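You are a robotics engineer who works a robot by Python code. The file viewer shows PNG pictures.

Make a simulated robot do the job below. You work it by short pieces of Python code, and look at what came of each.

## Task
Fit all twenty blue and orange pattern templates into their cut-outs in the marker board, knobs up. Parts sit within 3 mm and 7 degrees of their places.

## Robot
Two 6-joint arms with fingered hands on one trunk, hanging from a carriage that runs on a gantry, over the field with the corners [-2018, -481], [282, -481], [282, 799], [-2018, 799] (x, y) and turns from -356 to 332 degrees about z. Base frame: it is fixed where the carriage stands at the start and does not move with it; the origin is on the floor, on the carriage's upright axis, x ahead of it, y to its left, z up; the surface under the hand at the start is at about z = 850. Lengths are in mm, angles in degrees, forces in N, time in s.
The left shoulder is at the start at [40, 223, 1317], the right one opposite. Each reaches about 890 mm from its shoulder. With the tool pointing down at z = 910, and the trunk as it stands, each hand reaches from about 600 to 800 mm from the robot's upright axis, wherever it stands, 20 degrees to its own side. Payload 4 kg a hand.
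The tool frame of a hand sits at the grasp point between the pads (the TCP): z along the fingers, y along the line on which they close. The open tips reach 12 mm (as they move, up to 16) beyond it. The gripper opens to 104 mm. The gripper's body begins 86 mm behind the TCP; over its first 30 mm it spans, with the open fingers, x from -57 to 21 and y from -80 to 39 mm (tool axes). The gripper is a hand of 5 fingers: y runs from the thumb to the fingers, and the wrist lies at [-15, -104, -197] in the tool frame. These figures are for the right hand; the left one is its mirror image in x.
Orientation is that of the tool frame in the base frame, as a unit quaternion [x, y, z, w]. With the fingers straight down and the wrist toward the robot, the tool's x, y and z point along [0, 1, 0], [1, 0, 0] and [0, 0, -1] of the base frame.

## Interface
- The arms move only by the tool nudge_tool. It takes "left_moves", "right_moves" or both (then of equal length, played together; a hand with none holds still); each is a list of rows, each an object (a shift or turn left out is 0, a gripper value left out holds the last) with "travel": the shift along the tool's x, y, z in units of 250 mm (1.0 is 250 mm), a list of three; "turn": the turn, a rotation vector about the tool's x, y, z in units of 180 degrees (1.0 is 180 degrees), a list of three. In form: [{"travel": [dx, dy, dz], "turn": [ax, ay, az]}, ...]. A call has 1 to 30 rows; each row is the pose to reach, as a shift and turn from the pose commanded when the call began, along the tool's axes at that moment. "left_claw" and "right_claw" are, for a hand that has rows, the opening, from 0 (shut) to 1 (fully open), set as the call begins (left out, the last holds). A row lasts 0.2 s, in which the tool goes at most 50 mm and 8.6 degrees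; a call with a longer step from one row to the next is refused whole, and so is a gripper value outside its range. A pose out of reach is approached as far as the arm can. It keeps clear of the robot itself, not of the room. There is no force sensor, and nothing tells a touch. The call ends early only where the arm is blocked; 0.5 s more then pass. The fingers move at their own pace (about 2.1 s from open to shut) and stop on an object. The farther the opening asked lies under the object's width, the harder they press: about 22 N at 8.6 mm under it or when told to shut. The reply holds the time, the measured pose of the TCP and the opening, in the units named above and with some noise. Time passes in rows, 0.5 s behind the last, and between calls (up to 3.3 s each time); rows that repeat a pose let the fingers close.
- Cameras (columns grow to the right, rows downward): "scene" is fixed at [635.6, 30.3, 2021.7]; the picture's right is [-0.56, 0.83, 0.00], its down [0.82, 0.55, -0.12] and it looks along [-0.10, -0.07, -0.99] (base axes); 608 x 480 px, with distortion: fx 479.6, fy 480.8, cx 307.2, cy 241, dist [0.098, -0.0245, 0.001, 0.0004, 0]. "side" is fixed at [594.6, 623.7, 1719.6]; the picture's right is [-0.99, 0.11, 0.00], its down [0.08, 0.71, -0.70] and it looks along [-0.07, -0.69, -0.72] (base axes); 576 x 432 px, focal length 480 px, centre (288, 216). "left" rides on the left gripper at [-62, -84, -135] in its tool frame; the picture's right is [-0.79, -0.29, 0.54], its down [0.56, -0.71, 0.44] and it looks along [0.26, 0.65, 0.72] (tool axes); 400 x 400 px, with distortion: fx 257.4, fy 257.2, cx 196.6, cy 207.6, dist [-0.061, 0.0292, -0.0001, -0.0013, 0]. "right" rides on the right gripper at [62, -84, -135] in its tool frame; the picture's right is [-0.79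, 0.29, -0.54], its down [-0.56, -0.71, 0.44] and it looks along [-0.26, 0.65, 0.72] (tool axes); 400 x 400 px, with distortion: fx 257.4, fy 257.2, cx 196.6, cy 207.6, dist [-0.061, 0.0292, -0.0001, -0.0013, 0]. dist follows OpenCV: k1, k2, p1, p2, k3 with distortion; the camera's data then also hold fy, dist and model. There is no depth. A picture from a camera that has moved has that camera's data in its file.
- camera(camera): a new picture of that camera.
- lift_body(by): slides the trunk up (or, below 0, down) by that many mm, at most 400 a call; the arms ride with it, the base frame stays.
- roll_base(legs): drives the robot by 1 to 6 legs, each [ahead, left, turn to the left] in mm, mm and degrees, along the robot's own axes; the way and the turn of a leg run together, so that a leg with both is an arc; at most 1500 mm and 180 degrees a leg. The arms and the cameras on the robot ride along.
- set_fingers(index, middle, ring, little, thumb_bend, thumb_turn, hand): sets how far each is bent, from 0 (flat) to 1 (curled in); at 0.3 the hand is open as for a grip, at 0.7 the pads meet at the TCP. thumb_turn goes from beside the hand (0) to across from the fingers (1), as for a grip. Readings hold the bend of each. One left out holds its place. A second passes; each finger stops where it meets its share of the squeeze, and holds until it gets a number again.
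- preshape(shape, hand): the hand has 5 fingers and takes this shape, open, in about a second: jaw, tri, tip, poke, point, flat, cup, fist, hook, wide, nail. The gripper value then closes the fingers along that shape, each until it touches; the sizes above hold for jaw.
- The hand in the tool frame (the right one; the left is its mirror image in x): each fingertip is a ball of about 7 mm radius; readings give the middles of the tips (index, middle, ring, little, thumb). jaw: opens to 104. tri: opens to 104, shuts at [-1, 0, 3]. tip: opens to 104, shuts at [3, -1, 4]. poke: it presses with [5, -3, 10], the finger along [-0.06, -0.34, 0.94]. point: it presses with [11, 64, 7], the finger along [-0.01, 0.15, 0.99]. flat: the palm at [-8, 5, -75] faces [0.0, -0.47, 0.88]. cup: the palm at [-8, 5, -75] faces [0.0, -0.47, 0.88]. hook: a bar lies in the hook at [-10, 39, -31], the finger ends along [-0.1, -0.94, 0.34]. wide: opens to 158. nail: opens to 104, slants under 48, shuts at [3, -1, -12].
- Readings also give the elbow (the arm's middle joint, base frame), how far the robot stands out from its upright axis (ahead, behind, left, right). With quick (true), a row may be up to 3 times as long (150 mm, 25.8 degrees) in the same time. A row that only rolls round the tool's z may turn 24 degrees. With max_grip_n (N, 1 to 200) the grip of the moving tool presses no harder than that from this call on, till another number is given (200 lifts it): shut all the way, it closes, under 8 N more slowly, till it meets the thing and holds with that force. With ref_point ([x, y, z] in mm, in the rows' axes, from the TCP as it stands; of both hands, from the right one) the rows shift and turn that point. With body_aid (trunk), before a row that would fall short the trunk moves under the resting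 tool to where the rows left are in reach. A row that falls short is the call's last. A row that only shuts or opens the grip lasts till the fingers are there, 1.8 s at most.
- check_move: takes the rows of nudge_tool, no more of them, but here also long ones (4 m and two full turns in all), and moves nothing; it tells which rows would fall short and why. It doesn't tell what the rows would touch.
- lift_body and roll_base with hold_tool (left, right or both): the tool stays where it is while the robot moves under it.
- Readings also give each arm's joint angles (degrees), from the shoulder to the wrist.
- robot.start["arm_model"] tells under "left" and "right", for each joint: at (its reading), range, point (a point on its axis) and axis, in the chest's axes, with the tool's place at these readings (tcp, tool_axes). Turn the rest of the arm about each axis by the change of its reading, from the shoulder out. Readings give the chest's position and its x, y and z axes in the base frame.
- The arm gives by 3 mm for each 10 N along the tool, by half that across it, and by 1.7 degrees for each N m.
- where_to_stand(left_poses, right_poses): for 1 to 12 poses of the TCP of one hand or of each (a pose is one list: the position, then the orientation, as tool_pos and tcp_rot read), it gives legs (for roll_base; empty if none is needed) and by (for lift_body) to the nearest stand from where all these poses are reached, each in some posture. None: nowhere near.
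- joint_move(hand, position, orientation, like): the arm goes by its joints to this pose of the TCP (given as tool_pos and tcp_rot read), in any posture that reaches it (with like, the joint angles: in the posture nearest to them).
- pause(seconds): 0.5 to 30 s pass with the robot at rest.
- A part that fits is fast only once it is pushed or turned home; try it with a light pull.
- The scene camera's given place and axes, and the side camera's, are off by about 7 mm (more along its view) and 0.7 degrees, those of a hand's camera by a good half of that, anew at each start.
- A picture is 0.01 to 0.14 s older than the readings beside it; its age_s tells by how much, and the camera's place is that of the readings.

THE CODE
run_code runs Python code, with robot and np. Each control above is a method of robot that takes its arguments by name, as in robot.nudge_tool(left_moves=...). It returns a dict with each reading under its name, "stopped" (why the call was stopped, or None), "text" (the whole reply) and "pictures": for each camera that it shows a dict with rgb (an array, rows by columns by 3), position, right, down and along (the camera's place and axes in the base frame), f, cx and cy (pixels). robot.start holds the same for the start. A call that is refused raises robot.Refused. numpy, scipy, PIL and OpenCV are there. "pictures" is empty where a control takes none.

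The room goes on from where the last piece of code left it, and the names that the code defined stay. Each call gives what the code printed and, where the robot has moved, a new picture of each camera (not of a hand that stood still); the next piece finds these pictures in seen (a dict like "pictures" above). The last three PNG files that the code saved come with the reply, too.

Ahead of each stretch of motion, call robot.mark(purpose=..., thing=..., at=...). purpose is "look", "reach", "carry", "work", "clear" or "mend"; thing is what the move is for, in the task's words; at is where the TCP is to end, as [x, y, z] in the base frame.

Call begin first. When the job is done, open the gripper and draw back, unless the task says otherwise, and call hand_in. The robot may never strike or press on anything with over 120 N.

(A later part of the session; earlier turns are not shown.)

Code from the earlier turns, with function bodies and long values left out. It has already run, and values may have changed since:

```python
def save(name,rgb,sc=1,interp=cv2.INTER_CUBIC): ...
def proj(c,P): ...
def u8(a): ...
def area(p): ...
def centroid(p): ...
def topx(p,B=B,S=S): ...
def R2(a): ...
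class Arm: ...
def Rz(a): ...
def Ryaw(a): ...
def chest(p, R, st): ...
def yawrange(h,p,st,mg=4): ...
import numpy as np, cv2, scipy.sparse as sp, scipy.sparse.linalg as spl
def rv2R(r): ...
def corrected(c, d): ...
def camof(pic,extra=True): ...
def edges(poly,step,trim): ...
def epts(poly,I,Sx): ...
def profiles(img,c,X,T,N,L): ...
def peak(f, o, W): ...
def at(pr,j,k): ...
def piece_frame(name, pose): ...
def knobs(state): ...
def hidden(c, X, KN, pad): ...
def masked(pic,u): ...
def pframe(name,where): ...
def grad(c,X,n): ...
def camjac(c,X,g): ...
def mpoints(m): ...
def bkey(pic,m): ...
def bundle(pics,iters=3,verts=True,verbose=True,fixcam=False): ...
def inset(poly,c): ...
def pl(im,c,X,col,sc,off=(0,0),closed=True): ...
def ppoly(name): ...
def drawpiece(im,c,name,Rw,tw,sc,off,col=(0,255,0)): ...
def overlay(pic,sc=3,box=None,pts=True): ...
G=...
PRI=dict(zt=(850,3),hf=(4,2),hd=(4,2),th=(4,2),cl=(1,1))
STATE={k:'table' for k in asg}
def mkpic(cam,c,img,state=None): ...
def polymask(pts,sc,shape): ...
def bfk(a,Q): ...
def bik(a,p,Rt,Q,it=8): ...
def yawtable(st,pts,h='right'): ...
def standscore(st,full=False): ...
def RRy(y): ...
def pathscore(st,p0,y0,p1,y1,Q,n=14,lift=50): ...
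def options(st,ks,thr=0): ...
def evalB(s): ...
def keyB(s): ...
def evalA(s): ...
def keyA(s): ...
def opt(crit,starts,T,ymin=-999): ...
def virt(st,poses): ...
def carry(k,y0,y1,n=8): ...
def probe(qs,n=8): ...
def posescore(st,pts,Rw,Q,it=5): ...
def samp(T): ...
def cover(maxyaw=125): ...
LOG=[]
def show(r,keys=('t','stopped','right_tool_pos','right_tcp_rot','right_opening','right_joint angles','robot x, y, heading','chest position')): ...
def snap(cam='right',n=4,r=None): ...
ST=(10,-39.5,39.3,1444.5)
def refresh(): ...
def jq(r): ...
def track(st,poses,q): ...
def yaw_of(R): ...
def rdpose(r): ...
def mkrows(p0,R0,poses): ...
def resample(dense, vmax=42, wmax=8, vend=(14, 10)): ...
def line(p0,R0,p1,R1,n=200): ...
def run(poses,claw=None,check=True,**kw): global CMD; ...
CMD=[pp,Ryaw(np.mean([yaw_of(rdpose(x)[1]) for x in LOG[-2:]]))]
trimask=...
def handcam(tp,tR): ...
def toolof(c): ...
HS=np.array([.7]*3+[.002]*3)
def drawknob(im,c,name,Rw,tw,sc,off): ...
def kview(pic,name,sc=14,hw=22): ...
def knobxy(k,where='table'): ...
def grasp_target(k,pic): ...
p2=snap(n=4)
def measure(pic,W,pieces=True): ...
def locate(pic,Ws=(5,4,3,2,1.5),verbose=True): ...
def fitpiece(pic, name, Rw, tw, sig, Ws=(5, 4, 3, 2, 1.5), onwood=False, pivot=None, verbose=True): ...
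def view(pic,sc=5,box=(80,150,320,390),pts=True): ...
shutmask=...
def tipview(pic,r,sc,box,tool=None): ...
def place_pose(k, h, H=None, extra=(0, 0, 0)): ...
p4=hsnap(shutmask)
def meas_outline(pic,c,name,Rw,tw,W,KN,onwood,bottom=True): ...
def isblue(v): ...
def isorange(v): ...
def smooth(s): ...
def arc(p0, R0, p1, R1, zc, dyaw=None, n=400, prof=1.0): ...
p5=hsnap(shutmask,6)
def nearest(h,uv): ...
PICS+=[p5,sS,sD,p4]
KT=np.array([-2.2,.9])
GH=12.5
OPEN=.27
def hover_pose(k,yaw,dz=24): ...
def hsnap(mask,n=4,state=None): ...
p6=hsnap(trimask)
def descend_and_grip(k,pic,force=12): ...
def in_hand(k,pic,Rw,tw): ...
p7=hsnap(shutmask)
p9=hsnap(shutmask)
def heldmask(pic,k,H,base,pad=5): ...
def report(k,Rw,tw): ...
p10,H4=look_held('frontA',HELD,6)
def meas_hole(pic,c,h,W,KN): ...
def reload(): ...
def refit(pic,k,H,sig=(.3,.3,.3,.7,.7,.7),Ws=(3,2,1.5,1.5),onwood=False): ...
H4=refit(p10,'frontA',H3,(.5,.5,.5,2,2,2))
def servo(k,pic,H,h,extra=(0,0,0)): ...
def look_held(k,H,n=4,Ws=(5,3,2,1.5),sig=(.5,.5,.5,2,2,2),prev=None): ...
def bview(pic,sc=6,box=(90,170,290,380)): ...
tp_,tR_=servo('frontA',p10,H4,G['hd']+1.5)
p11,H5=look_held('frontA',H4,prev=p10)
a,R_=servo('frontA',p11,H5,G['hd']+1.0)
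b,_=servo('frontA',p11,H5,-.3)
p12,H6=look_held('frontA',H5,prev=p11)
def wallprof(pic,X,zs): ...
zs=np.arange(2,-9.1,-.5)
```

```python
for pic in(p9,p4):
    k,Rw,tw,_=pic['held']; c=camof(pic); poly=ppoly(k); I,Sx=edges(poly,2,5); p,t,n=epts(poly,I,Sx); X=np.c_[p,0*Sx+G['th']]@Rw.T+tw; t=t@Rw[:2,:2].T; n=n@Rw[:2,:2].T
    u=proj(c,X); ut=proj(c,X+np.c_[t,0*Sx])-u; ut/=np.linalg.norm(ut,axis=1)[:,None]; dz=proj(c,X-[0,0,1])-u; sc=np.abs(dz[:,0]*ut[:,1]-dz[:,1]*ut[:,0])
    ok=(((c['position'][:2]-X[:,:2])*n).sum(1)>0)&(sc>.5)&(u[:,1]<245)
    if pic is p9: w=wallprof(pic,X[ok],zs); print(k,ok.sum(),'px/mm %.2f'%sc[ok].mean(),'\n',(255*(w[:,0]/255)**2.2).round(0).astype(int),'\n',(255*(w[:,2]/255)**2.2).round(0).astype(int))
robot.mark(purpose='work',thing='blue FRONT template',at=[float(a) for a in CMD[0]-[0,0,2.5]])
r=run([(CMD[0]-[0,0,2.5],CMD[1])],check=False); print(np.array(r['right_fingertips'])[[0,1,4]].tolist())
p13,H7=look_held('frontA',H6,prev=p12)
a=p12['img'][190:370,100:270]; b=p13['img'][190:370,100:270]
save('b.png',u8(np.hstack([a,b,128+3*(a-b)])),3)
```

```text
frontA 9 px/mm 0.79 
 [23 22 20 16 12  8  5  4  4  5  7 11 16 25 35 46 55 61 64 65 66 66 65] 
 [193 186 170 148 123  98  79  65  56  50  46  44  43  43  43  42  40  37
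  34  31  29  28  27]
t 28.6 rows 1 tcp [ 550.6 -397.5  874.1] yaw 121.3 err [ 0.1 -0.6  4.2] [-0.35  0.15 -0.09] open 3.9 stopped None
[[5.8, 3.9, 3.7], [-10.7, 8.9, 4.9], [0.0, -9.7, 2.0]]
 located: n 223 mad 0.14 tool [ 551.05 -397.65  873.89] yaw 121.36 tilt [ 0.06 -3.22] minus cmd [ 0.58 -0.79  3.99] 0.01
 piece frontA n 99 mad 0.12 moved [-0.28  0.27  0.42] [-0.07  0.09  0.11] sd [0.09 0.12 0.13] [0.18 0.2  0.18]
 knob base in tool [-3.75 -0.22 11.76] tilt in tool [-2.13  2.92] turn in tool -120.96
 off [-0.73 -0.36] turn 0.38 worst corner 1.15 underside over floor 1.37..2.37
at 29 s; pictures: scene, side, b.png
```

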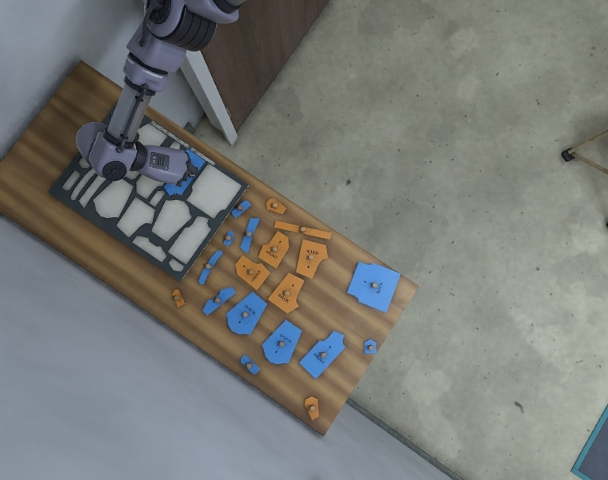

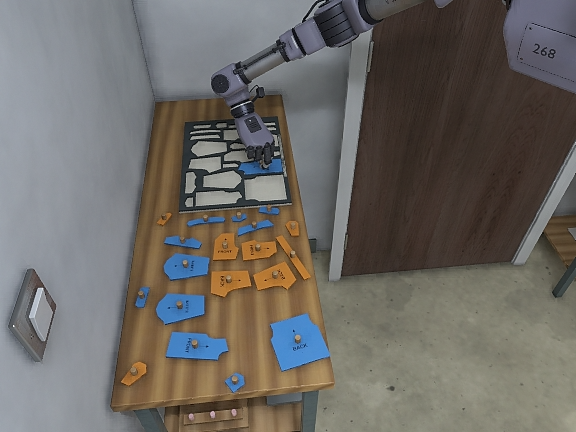

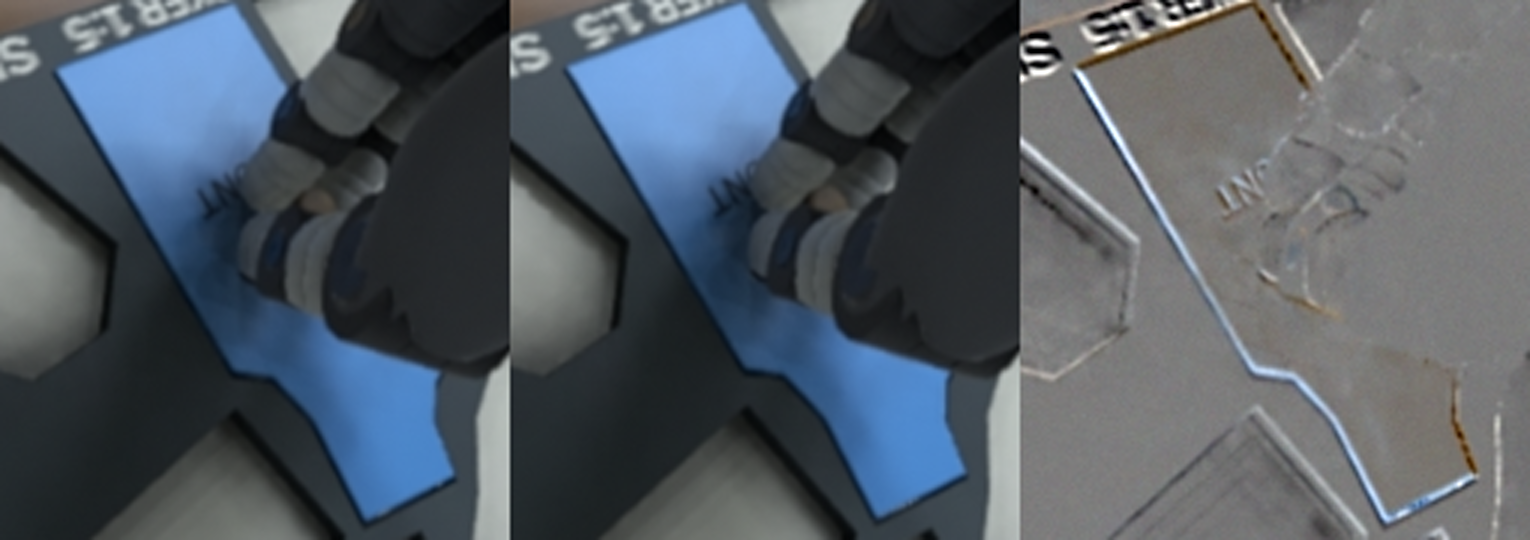

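```python
G['th']=5.; G['zt']-=1; G['hf']+=1; PRI['th']=(5,.01); PRI['hf']=(5.5,1); PRI['hd']=(4.5,1)
for i in range(3):
    for p in PICS: measure(p,1.5)
    bundle(PICS,3,verbose=i==2)
HELD=[H7[0],H7[1]-H7[0][:,2]]
tp,tR=locate(p13,(1.5,1.5)); HELD=refit(p13,'frontA',HELD,(1,1,1,2,2,2),(2,1.5,1.5))
_,Rw,tw,_=p13['held']; print('top over the board',tw[2]+5-G['zt']-G['hf']-G['hd'])
s1=snap('scene',8); s2=snap('side',8)
s1['mask']=polymask([(70,60),(70,175),(140,185),(168,180),(185,182),(200,172),(190,145),(160,100),(160,60)],1,(480,608)); s2['mask']=polymask([(225,100),(247,160),(262,168),(276,160),(283,100)],1,(432,576))
def multifit(pics,k,Rw,tw,W=1.5,onwood=False):
    h=G['hole'][k]
    for it in range(4):
        Js=[];es=[]
        for pic in pics:
            c=camof(pic); m=meas_outline(pic,c,k,Rw,tw,W,(tw+[0,0,G['th']])[None],onwood)
            if len(m['I'])<2: continue
            p,t,n=epts(G['H'][h],m['I'],m['S']); X=np.c_[p-G['cen'][h]-G['cl']*n,np.full(len(p),G['th'])]@Rw.T+tw
            u,g=grad(c,X,m['n']); e=((u-m['u'])*m['n']).sum(1)+G['bias'][(pic['cam'],'o' if G['orange'][k] else 'b')][0]; w=m['w']/.2/np.sqrt(1+(e/.3)**2)
            Js.append(np.c_[g,np.cross(X-tw,g)[:,2]]*w[:,None]); es.append(e*w)
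        J=np.vstack(Js); d=-np.linalg.lstsq(J,np.concatenate(es),rcond=None)[0]; tw=tw+d[:3]; Rw=rv2R([0,0,d[3]])@Rw
    print(k,[len(e) for e in es],'off',(tw[:2]-G['cen'][h]).round(2),'turn %.2f'%np.degrees(np.arctan2(Rw[1,0],Rw[0,0])),'top over board %.2f'%(tw[2]+G['th']-G['zt']-G['hf']-G['hd']),'sd',np.sqrt(np.diag(np.linalg.inv(J.T@J)))[:3].round(2))
    return Rw,tw
p13['mask']=shutmask
multifit([s1,s2],'frontA',np.eye(3),tw); multifit([s1,s2,p13],'frontA',np.eye(3),tw)
```

```text
tips [[0.6, 0.5], [0.6, 0.6], [-0.8, 0.1], [0.2, -0.2]]
{'zt': '850.95+-0.63', 'hf': '5.53+-0.12', 'hd': '4.79+-0.11', 'th': '5.00+-0.01', 'cl': '1.13+-0.06'}
scene [-1.24  3.95  1.62] [ 0.01 -0.12 -0.32] +- [1.  1.3 1.1]
side [ 1.25  2.45 -0.18] [-0.03  0.11  0.05] +- [1.  0.7 1.1]
right [-1.44  1.45  4.44] [-0.23  0.08  0.32] +- [0.3 0.3 0.6]
left [-0.95  0.08 -0.07] [-0.06 -0.14 -0.03] +- [2.4 2.2 3.4]
('scene', 'hole') 2836 mad 0.07 bias [-0.22 -0.23]
('scene', 'o') 261 mad 0.09 bias [-0.03  0.  ]
('scene', 'b') 1542 mad 0.06 bias [-0.12  0.  ]
('side', 'hole') 1707 mad 0.15 bias [-0.14 -0.16]
('side', 'o') 632 mad 0.12 bias [0.08 0.  ]
('side', 'b') 1427 mad 0.09 bias [0.02 0.  ]
('right', 'hole') 2011 mad 0.10 bias [-0.15 -0.4 ]
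('right', 'b') 2011 mad 0.07 bias [0.08 0.  ]
('right', 'o') 380 mad 0.13 bias [0.17 0.  ]
('left', 'o') 14 mad 0.10 bias [0.13 0.  ]
('left', 'b') 6 mad 0.02 bias [0.08 0.  ]
 located: n 222 mad 0.14 tool [ 550.95 -397.55  873.83] yaw 121.36 tilt [ 0.05 -3.22] minus cmd [ 0.48 -0.69  3.93] 0.01
 piece frontA n 99 mad 0.11 moved [ 0.01 -0.08  0.09] [0.01 0.04 0.02] sd [0.09 0.12 0.14] [0.18 0.2  0.18]
 knob base in tool [-3.72 -0.29 11.66] tilt in tool [-2.15  2.9 ] turn in tool -120.95
 off [-0.72 -0.31] turn 0.39 worst corner 1.13 underside over floor 0.30..1.34
top over the board 1.0120997601020747
frontA [25, 28] off [-0.56  0.01] turn -0.02 top over board 0.44 sd [0.2  0.23 0.42]
frontA [25, 29, 100] off [-0.75 -0.05] turn 0.07 top over board 0.71 sd [0.03 0.06 0.06]
at 29 s; pictures: none, as the robot has not moved
```

```python
base=CMD[0]+[0,0,4.0]
r=run([(base-[0,0,8],CMD[1])],check=False)
p14,H8=look_held('frontA',HELD,prev=p13)
r=run([(base-[0,0,2],CMD[1]),(base+[0,0,2.2],CMD[1])],check=False)
p15,H9=look_held('frontA',H8,prev=p11)
save('a.png',np.hstack([bview(p14,4),bview(p15,4)]))
```

```text
t 29.2 rows 1 tcp [ 552.6 -397.6  873.4] yaw 121.4 err [ 2.1 -0.7  7.5] [-0.46  0.11  0.05] open 4.2 stopped None
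 located: n 224 mad 0.13 tool [ 552.46 -398.32  873.48] yaw 121.41 tilt [ 0.13 -3.13] minus cmd [ 1.99 -1.46  7.58] 0.05
 piece frontA n 114 mad 0.09 moved [-0.25  0.54  0.  ] [ 0.01 -0.24 -0.34] sd [0.09 0.12 0.16] [0.15 0.16 0.14]
 knob base in tool [-3.82  0.28 11.69] tilt in tool [-1.95  3.01] turn in tool -121.28
 off [ 0.57 -0.56] turn 0.10 worst corner 0.91 underside over floor 0.04..0.86
t 30.0 rows 2 tcp [ 550.8 -397.9  875.3] yaw 121.3 err [ 0.3 -1.  -0.8] [-0.43  0.01 -0.09] open 4.2 stopped None
 located: n 226 mad 0.12 tool [ 550.64 -398.27  876.95] yaw 121.28 tilt [ 0.04 -3.17] minus cmd [ 0.16 -1.42  0.85] -0.07
 piece frontA n 118 mad 0.10 moved [ 0.41 -0.28 -0.62] [ 0.22 -0.28  0.11] sd [0.08 0.08 0.11] [0.13 0.18 0.13]
 knob base in tool [-4.07 -0.19 12.29] tilt in tool [-1.59  2.97] turn in tool -121.15
 off [-0.74 -0.74] turn 0.08 worst corner 1.12 underside over floor 3.08..3.50
at 30 s; pictures: scene, right, side, a.png
```

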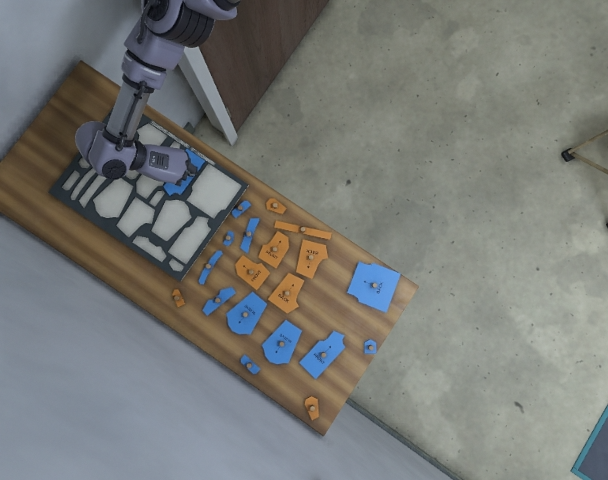

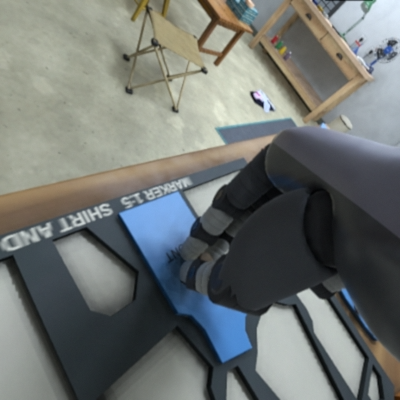

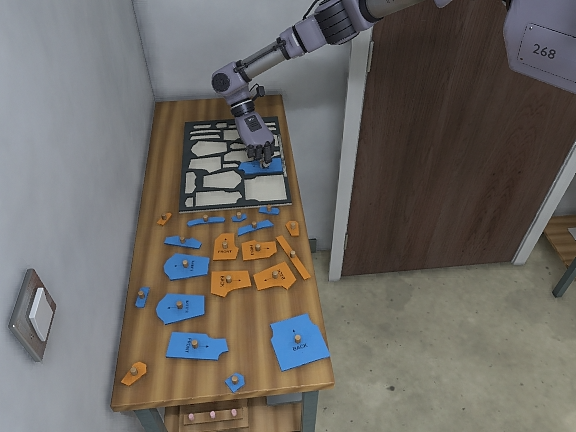

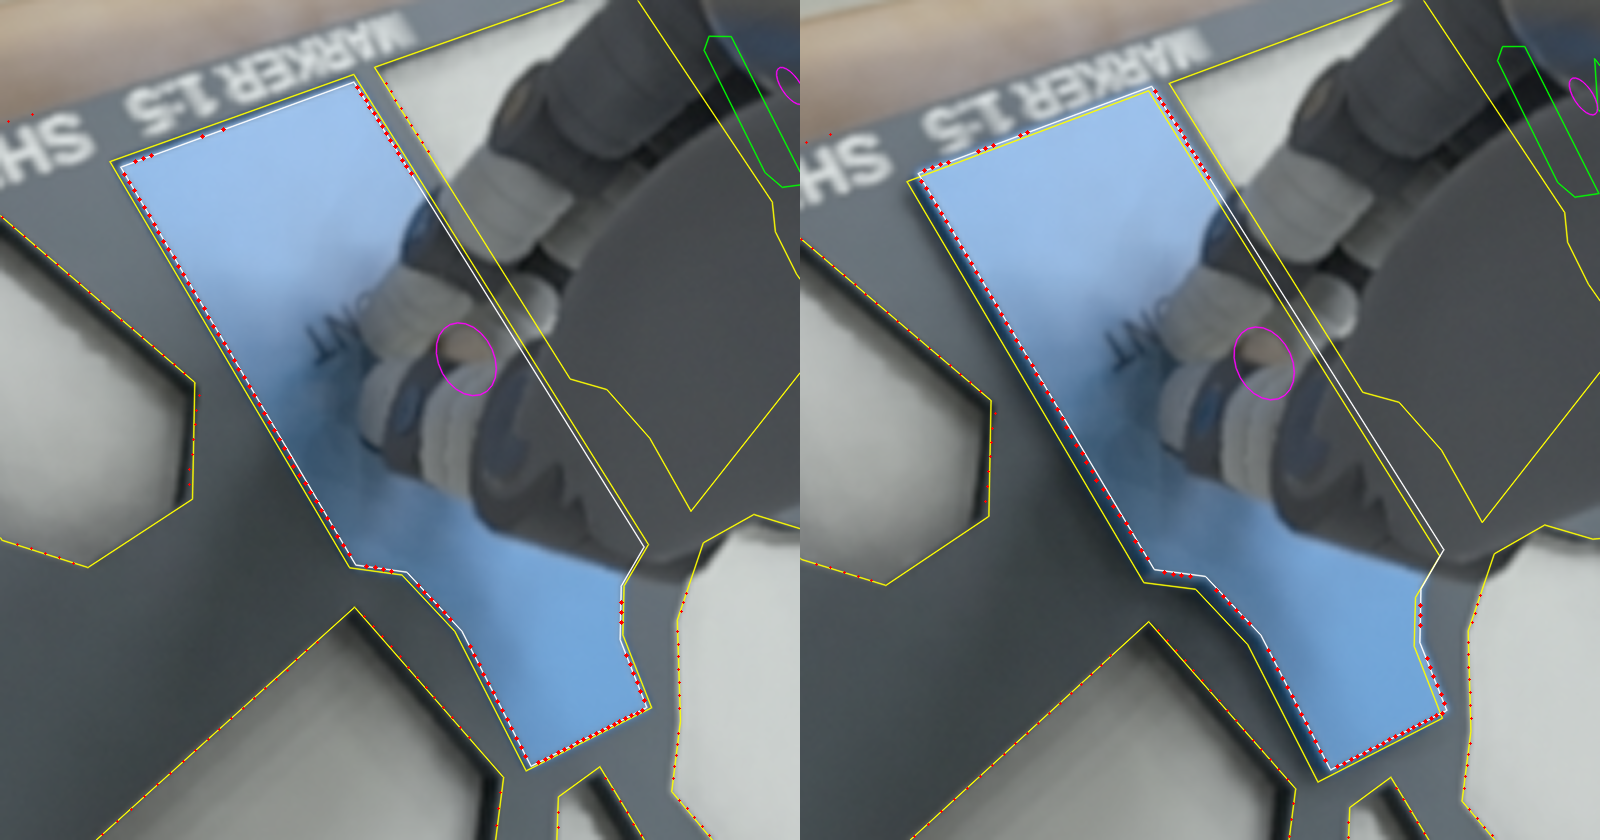

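```python
a,R_=servo('frontA',p15,H9,.2,(.35,.35,0))
r=run([(a,CMD[1])],check=False)
p16,H10=look_held('frontA',H9,prev=p15)
def seat(k,pic):
    _,Rw,tw,_=pic['held']; G['pose'][(k,'board')]=np.r_[tw[:2],np.degrees(np.arctan2(Rw[1,0],Rw[0,0]))]; STATE[k]='board'
seat('frontA',p16)
PRI['hf']=(6,.05)
def transit_rows(k,yaw,zc=905,dyaw=None,prof=1.,R=None):
    hp,hR=hover_pose(k,yaw)
    if R is not None: hR=R; hp=np.r_[knobxy(k),G['zt']+G['th']+GH+24]-R@np.r_[KT,0]
    if dyaw is None: dyaw=yaw-YAW[0]
    return resample(arc(*CMD,hp,hR,zc,dyaw,prof=prof),vend=(8,10))
YAW=[yaw_of(CMD[1])]
refresh(); o=options(ST,['opockB','back'],3)
for k in o: print(k,[a[:3] for a in o[k]])
for k,y in(('opockB',72),('back',80)):
    ps=transit_rows(k,y); sc,Q=track(ST,ps,jq(LOG[-1])); print(k,len(ps),sc.round(0),Q[-1].round(0))
```

```text
t 30.6 rows 1 tcp [ 550.9 -396.6  873.9] yaw 121.4 err [-0.7 -0.8  0.9] [-0.32  0.03  0.02] open 4.3 stopped None
 located: n 226 mad 0.14 tool [ 551.24 -396.33  874.46] yaw 121.31 tilt [ 0.   -3.24] minus cmd [-0.36 -0.51  1.45] -0.04
 piece frontA n 117 mad 0.09 moved [ 0.07 -0.06  0.02] [-0.49  0.35  0.08] sd [0.08 0.09 0.12] [0.15 0.18 0.15]
 knob base in tool [-4.   -0.32 12.26] tilt in tool [-2.14  3.2 ] turn in tool -121.09
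 off [-0.15  1.05] turn 0.19 worst corner 1.28 underside over floor 0.41..1.29
opockB [(10.3, 70, 165.2)]
back [(7.6, 70, 147.6), (12.6, 80, 157.6), (10.9, 90, 167.6)]
opockB 9 [16. 22. 28. 28. 22. 14. 16. 21. 24.] [-35.  46. 111.  56. -36. -28.]
back 16 [16. 21. 26. 30. 33. 36. 38. 40. 41. 41. 41. 38. 31. 22. 14. 13.] [  9.  -3.  87.  22. -69. -44.]
at 31 s; pictures: scene, side
```

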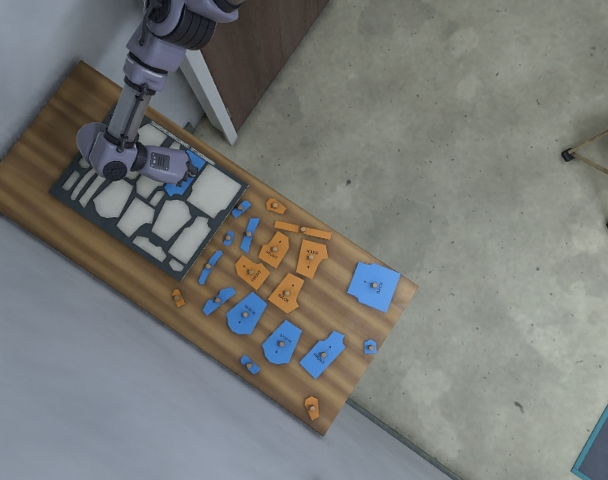

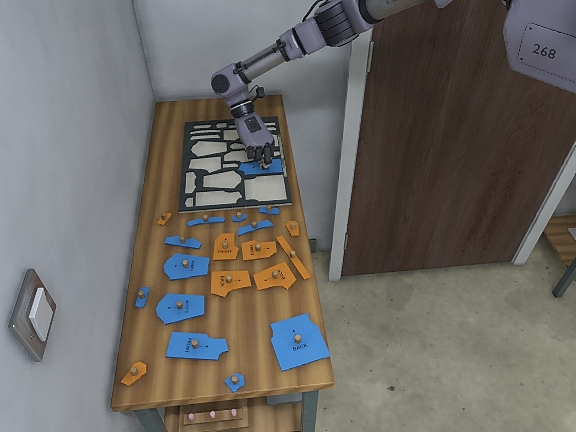

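```python
def release(k,prev,thing):
    robot.mark(purpose='clear',thing=thing,at=[float(a) for a in CMD[0]])
    r=run([tuple(CMD)],claw=OPEN,check=False)
    st=dict(STATE); st[k]=None; pic=hsnap(trimask,4,st); pic['d']=prev['d'].copy()
    _,Rw,tw,_=prev['held']; tp,tR=toolof(camof(pic)); pic['mask']=heldmask(pic,k,[tR.T@Rw,tR.T@(tw-tp)],trimask,3); locate(pic,(4,2,1.5)); pic['mask']=trimask
    a=np.degrees(np.arctan2(Rw[1,0],Rw[0,0]))
    Rw,tw=fitpiece(pic,k,Rz(a),np.r_[tw[:2],G['zt']+G['hf']],np.array([1,1,1.,1.5,1.5,2]),Ws=(4,2,1.5,1.5)); report(k,Rw,tw)
    seat(k,pic); pic['state']=dict(STATE); pic['sig']=HS; return pic
def reach(k,yaw,thing,**kw):
    ps=transit_rows(k,yaw,**kw); sc,Q=track(ST,ps,jq(LOG[-1])); print('path margin %.0f'%sc.min()); assert sc.min()>0
    robot.mark(purpose='reach',thing=thing,at=[float(a) for a in ps[-1][0]-[0,0,24]])
    run(ps); YAW[0]=yaw
    pic=hsnap(trimask); locate(pic); pic['sig']=HS; return pic
def update(new,verbose=False):
    for p in new:
        if not any(p is q for q in PICS): PICS.append(p)
    for i in range(2):
        for p in new: measure(p,1.5)
        bundle(PICS,2,verbose=verbose and i==1)
    refresh()
pr=release('frontA',p16,'blue FRONT template')
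ph=reach('opockB',72,'small orange pocket template')
update([pr,ph],True)
save('a.png',np.hstack([bview(pr,4),bview(ph,4)]))
```

```text
t 32.3 rows 1 tcp [ 551.3 -396.7  874.5] yaw 121.3 err [-0.3 -0.9  1.5] [-0.4 -0.1 -0.1] open 33.1 stopped None
 located: n 213 mad 0.14 tool [ 551.35 -396.67  874.45] yaw 121.30 tilt [-0.03 -3.16] minus cmd [-0.25 -0.84  1.45] -0.06
 piece frontA n 85 mad 0.06 moved [0.34 0.2  0.4 ] [-0.06  0.1  -0.1 ] sd [0.12 0.13 0.16] [0.17 0.24 0.21]
 off [0.17 1.24] turn 0.09 worst corner 1.35 underside over floor 0.28..0.52
path margin 14
t 34.8 rows 9 tcp [ 494.6 -162.   892.9] yaw 72.3 err [1.4 0.8 0.5] [-0.13 -0.1   0.28] open 28.5 stopped None
 located: n 403 mad 0.14 tool [ 494.66 -161.54  892.59] yaw 72.09 tilt [-0.18  0.1 ] minus cmd [1.46 1.31 0.14] 0.09
tips [[0.6, 0.5], [0.6, 0.7], [-0.8, 0.1], [0.2, -0.2]]
{'zt': '850.81+-0.59', 'hf': '5.93+-0.05', 'hd': '4.53+-0.08', 'th': '5.00+-0.01', 'cl': '1.17+-0.05'}
scene [-0.95  4.03  1.35] [ 0.03 -0.13 -0.33] +- [1.  1.2 1.1]
side [ 1.49  2.82 -0.29] [-0.01  0.11  0.04] +- [1.  0.7 1.1]
right [-1.39  1.42  4.31] [-0.23  0.06  0.3 ] +- [0.3 0.3 0.6]
left [-0.92  0.17 -0.12] [-0.08 -0.13 -0.03] +- [2.4 2.2 3.4]
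('scene', 'hole') 2836 mad 0.07 bias [-0.24 -0.27]
('scene', 'o') 261 mad 0.08 bias [-0.03  0.  ]
('scene', 'b') 1542 mad 0.06 bias [-0.12  0.  ]
('side', 'hole') 1707 mad 0.14 bias [-0.15 -0.21]
('side', 'o') 632 mad 0.12 bias [0.08 0.  ]
('side', 'b') 1427 mad 0.09 bias [0.03 0.  ]
('right', 'hole') 2223 mad 0.10 bias [-0.16 -0.47]
('right', 'b') 2314 mad 0.07 bias [0.1 0. ]
('right', 'o') 567 mad 0.11 bias [0.16 0.  ]
('left', 'o') 14 mad 0.10 bias [0.13 0.  ]
('left', 'b') 6 mad 0.03 bias [0.09 0.  ]
at 35 s; pictures: scene, right, side, a.png
```

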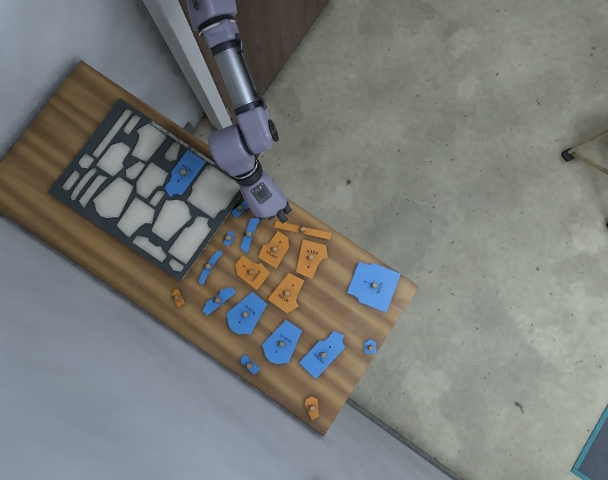

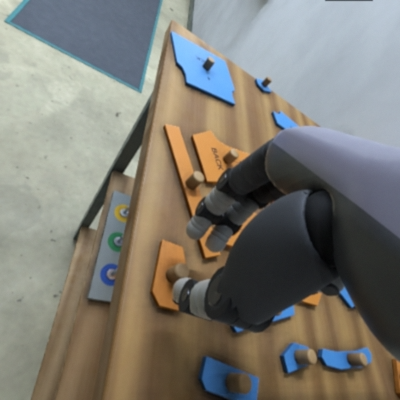

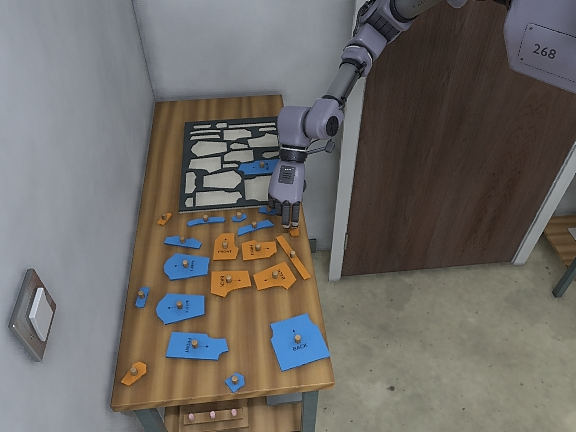

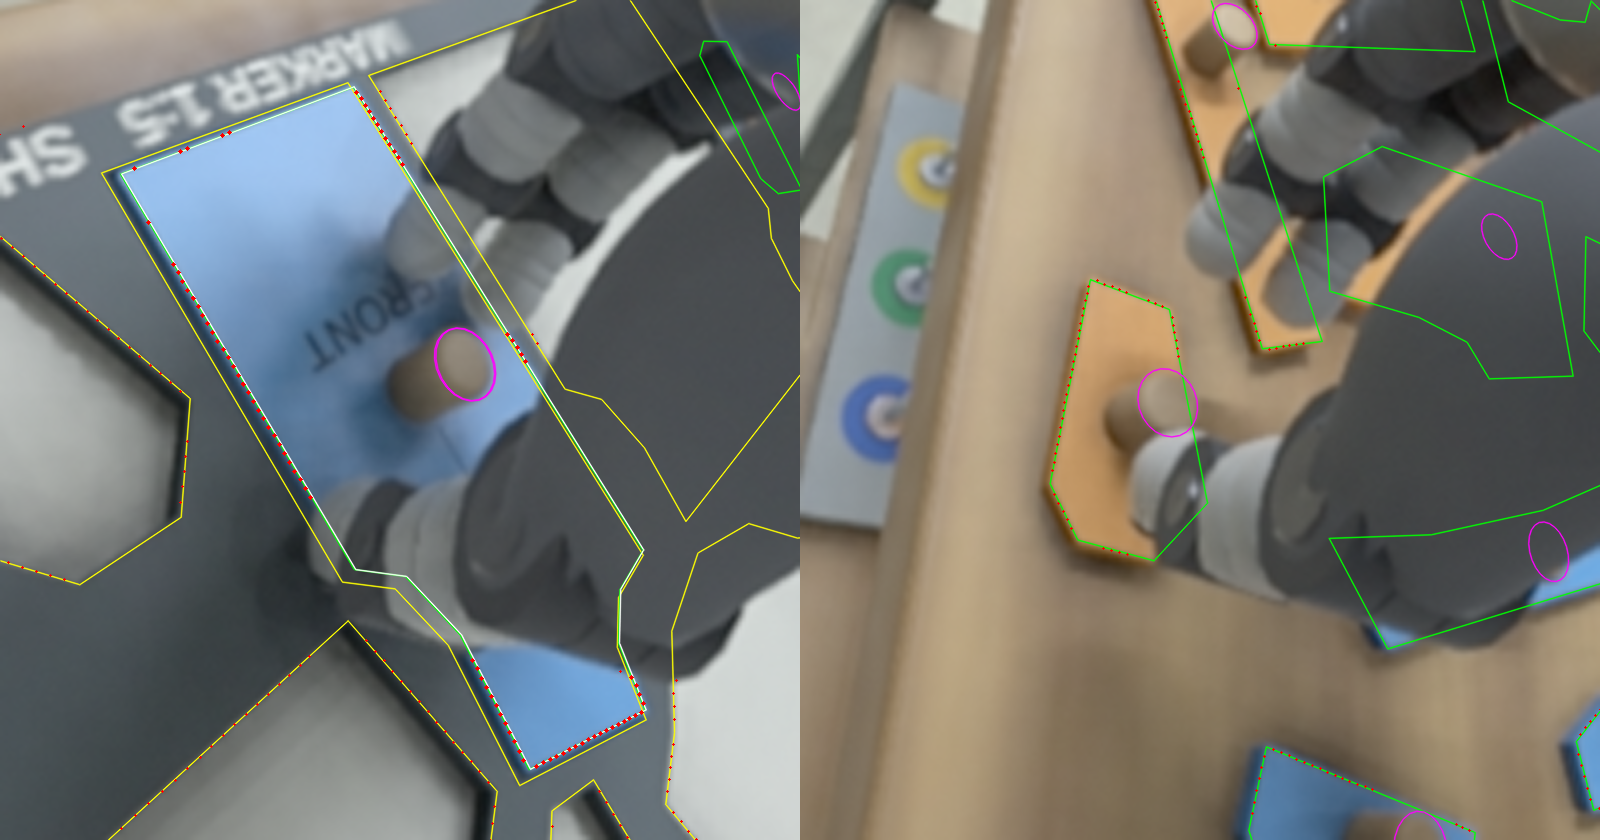

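```python
KT=np.array([-2.6,.2])
def grip(k,ph,force=12):
    descend_and_grip(k,ph,force)
    pic=hsnap(shutmask); pic['d']=ph['d'].copy(); Rw,tw=pframe(k,'table'); tp,tR=toolof(camof(pic))
    pic['mask']=heldmask(pic,k,[tR.T@Rw,tR.T@(tw-tp)],shutmask,3); locate(pic,(4,3,2,1.5)); pic['mask']=shutmask
    Rw,tw=fitpiece(pic,k,Rw,tw,np.array([2,2,.25,.7,.7,8.]),Ws=(6,4,3,2,1.5),onwood=True)
    return pic,in_hand(k,pic,Rw,tw)
pg,HELD=grip('opockB',ph)
save('a.png',bview(pg,8,(130,200,260,330)))
```

```text
correction [ -1.77  -1.09 -23.95]
t 35.8 rows 3 tcp [ 492.1 -162.9  869.7] yaw 72.3 err [0.7 1.  1.2] [-0.13 -0.1   0.28] open 28.5 stopped None
t 37.7 rows 1 tcp [ 492.  -162.9  869.8] yaw 72.3 err [0.6 1.  1.3] [-0.13 -0.1   0.28] open 3.8 stopped None
[[6.4, 3.2, 3.1], [-9.5, 7.4, 4.3], [0.1, -10.2, 2.4]]
 located: n 392 mad 0.13 tool [ 492.47 -162.67  868.12] yaw 72.15 tilt [-0.19 -0.02] minus cmd [ 1.03  1.26 -0.38] 0.15
 piece opockB n 26 mad 0.51 moved [-0.47 -0.91 -0.01] [-0.08  0.06 -5.61] sd [0.22 0.34 0.25] [0.66 0.69 0.73]
 knob base in tool [-2.92 -0.89 12.32] tilt in tool [-0.21  0.17] turn in tool -172.71
at 38 s; pictures: scene, right, side, a.png
```

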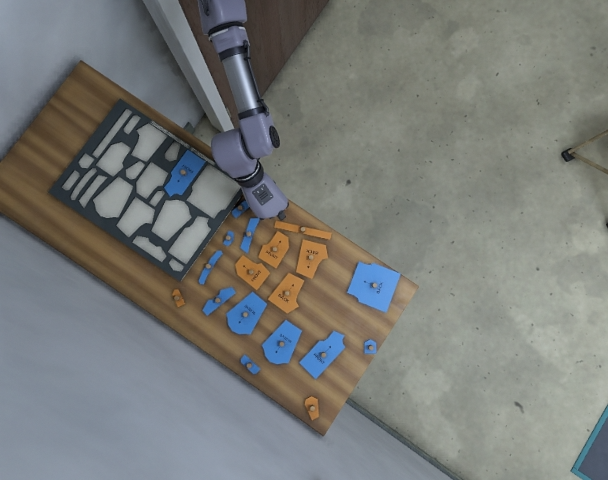

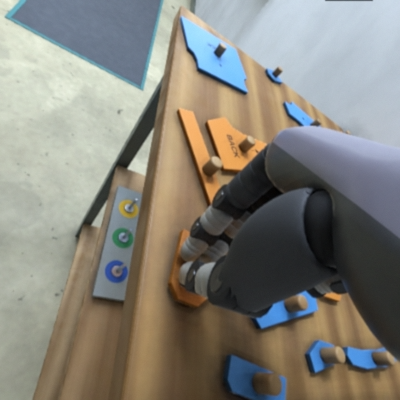

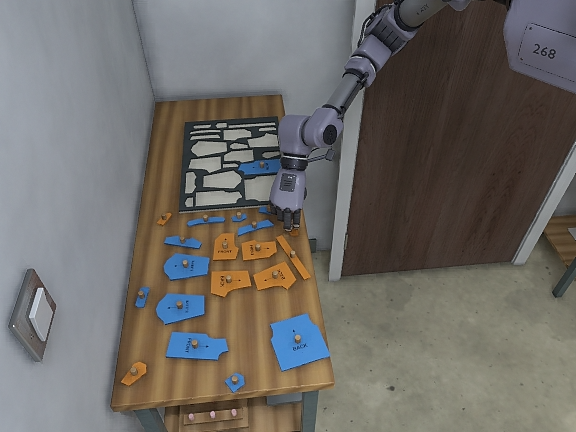

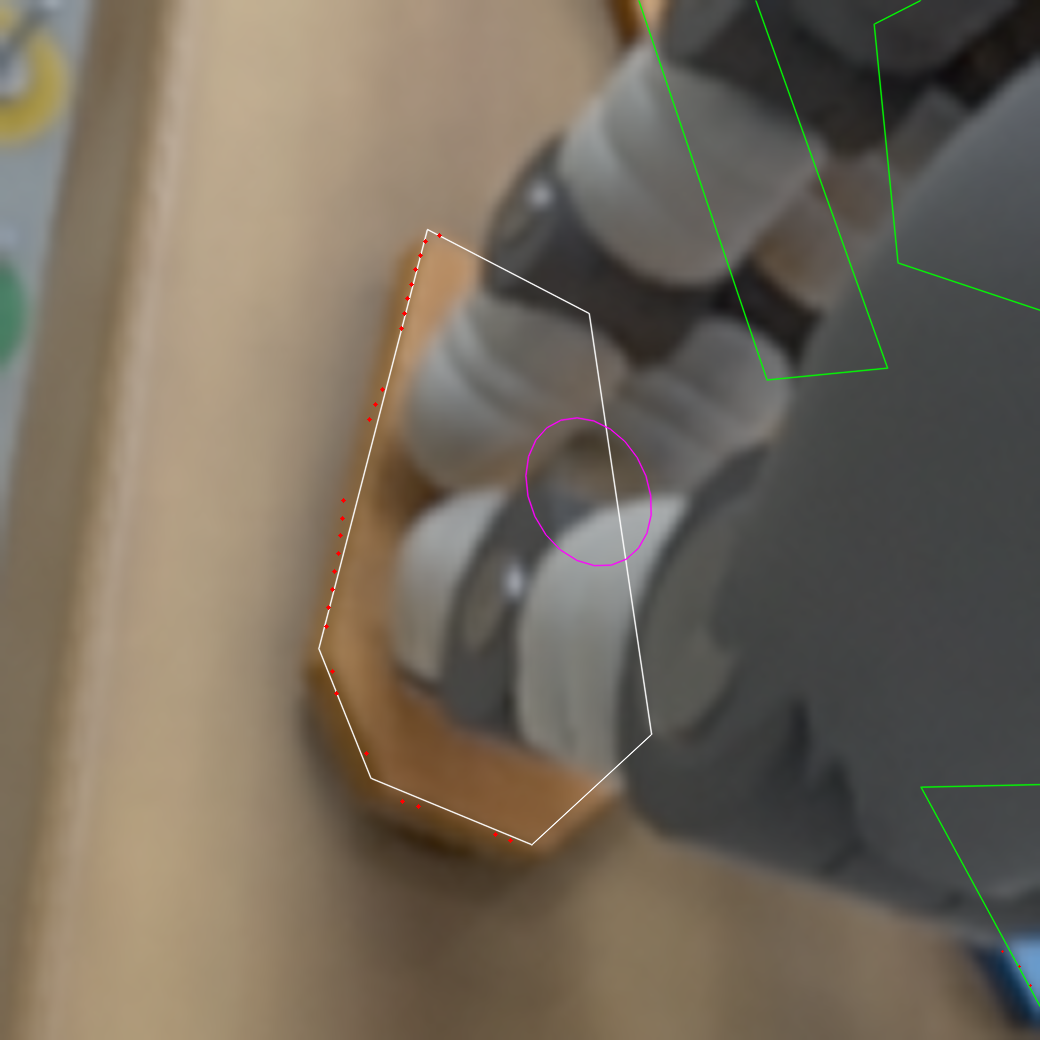

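```python
def level(H):
    # the in-hand pose with the tilt taken out (for the first aim)
    a=np.arctan2(H[0][0,0],H[0][1,0]); R=np.array([[np.sin(a),np.cos(a),0],[np.cos(a),-np.sin(a),0],[0,0,-1]]); return [R,H[1]]
def carry_to(k,H,thing,dyaw,h=6,prof=1.,zc=905,dry=False):
    pp,pR=place_pose(k,G['hd']+h,H); ps=resample(arc(*CMD,pp,pR,zc,dyaw,prof=prof),vend=(5,8))
    sc,Q=track(ST,ps,jq(LOG[-1])); print('rows',len(ps),'margins',sc.round(0).astype(int).tolist(),'end',Q[-1].round(0),'yaw %.1f'%yaw_of(pR))
    if dry: return ps
    assert sc.min()>-1
    robot.mark(purpose='carry',thing=thing,at=[float(a) for a in pp-[0,0,G['hd']+h]])
    r=run(ps); print(np.array(r['right_fingertips'])[[0,1,4]].tolist())
    y=YAW[0]+dyaw; YAW[0]=y+(yaw_of(pR)-y+180)%360-180
for pf in(1,1.3,.77): ps=carry_to('opockB',HELD,'',100,prof=pf,dry=True)
print(np.array([np.r_[p,yaw_of(R)] for p,R in ps]).round(1))
```

```text
rows 16 margins [25, 21, 18, 19, 25, 28, 30, 33, 31, 29, 27, 26, 22, 16, 10, 7] end [ -10.   55.   57.   75.  -99. -165.] yaw 172.7
rows 16 margins [25, 20, 13, 15, 22, 25, 28, 32, 30, 28, 26, 24, 22, 15, 10, 7] end [ -10.   55.   57.   75.  -99. -165.] yaw 172.7
rows 16 margins [25, 22, 20, 22, 27, 30, 32, 35, 33, 31, 30, 27, 22, 17, 10, 7] end [ -10.   55.   57.   75.  -99. -165.] yaw 172.7
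[[ 491.4 -163.9  882.    72. ]
 [ 492.1 -169.4  904.2   74.5]
 [ 494.2 -187.5  905.    82.6]
 [ 496.3 -205.6  905.    90.4]
 [ 498.4 -223.7  905.    98.2]
 [ 500.7 -243.5  905.   106.4]
 [ 502.9 -262.4  905.   114.1]
 [ 505.3 -283.   905.   122.2]
 [ 507.7 -303.7  905.   130. ]
 [ 510.4 -326.   905.   138.2]
 [ 513.1 -349.3  905.   146.1]
 [ 515.9 -373.3  905.   153.9]
 [ 519.1 -400.9  905.   161.9]
 [ 522.5 -430.1  905.   169. ]
 [ 525.1 -452.2  898.4  172.7]
 [ 525.2 -452.8  884.6  172.7]]
at 38 s; pictures: none, as the robot has not moved
```

```python
carry_to('opockB',level(HELD),'small orange pocket template',100,prof=.85)
pc,H1=look_held('opockB',HELD,6,sig=(.7,.7,.3,1.5,1.5,4))
save('a.png',bview(pc,8,(130,200,260,330))); save('b.png',bview(pc,3.5,(0,130,400,400)))
```

```text
rows 16 margins [25, 21, 19, 21, 26, 29, 32, 34, 33, 31, 29, 27, 22, 17, 10, 7] end [ -11.   55.   58.   75.  -98. -165.] yaw 172.7
t 41.4 rows 16 tcp [ 525.3 -451.4  885.1] yaw 172.6 err [0.2 1.3 0.5] [ 0.15 -0.17 -0.09] open 2.7 stopped None
[[6.4, 3.2, 3.1], [-9.5, 7.4, 4.3], [0.1, -10.2, 2.4]]
 located: n 186 mad 0.20 tool [ 525.66 -451.99  884.78] yaw 172.64 tilt [ 0.16 -0.22] minus cmd [0.56 0.7  0.18] -0.07
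 piece opockB n 3 mad 2.71 moved [ 0.24  0.01 -0.03] [ 0.16 -0.49  1.46] sd [0.59 0.7  0.3 ] [1.48 1.29 3.12]
 knob base in tool [-3.   -1.2  12.35] tilt in tool [0.02 0.63] turn in tool -171.25
 off [0.87 0.81] turn 1.39 worst corner 1.70 underside over floor 10.45..10.90
at 41 s; pictures: scene, right, side, a.png, b.png
```

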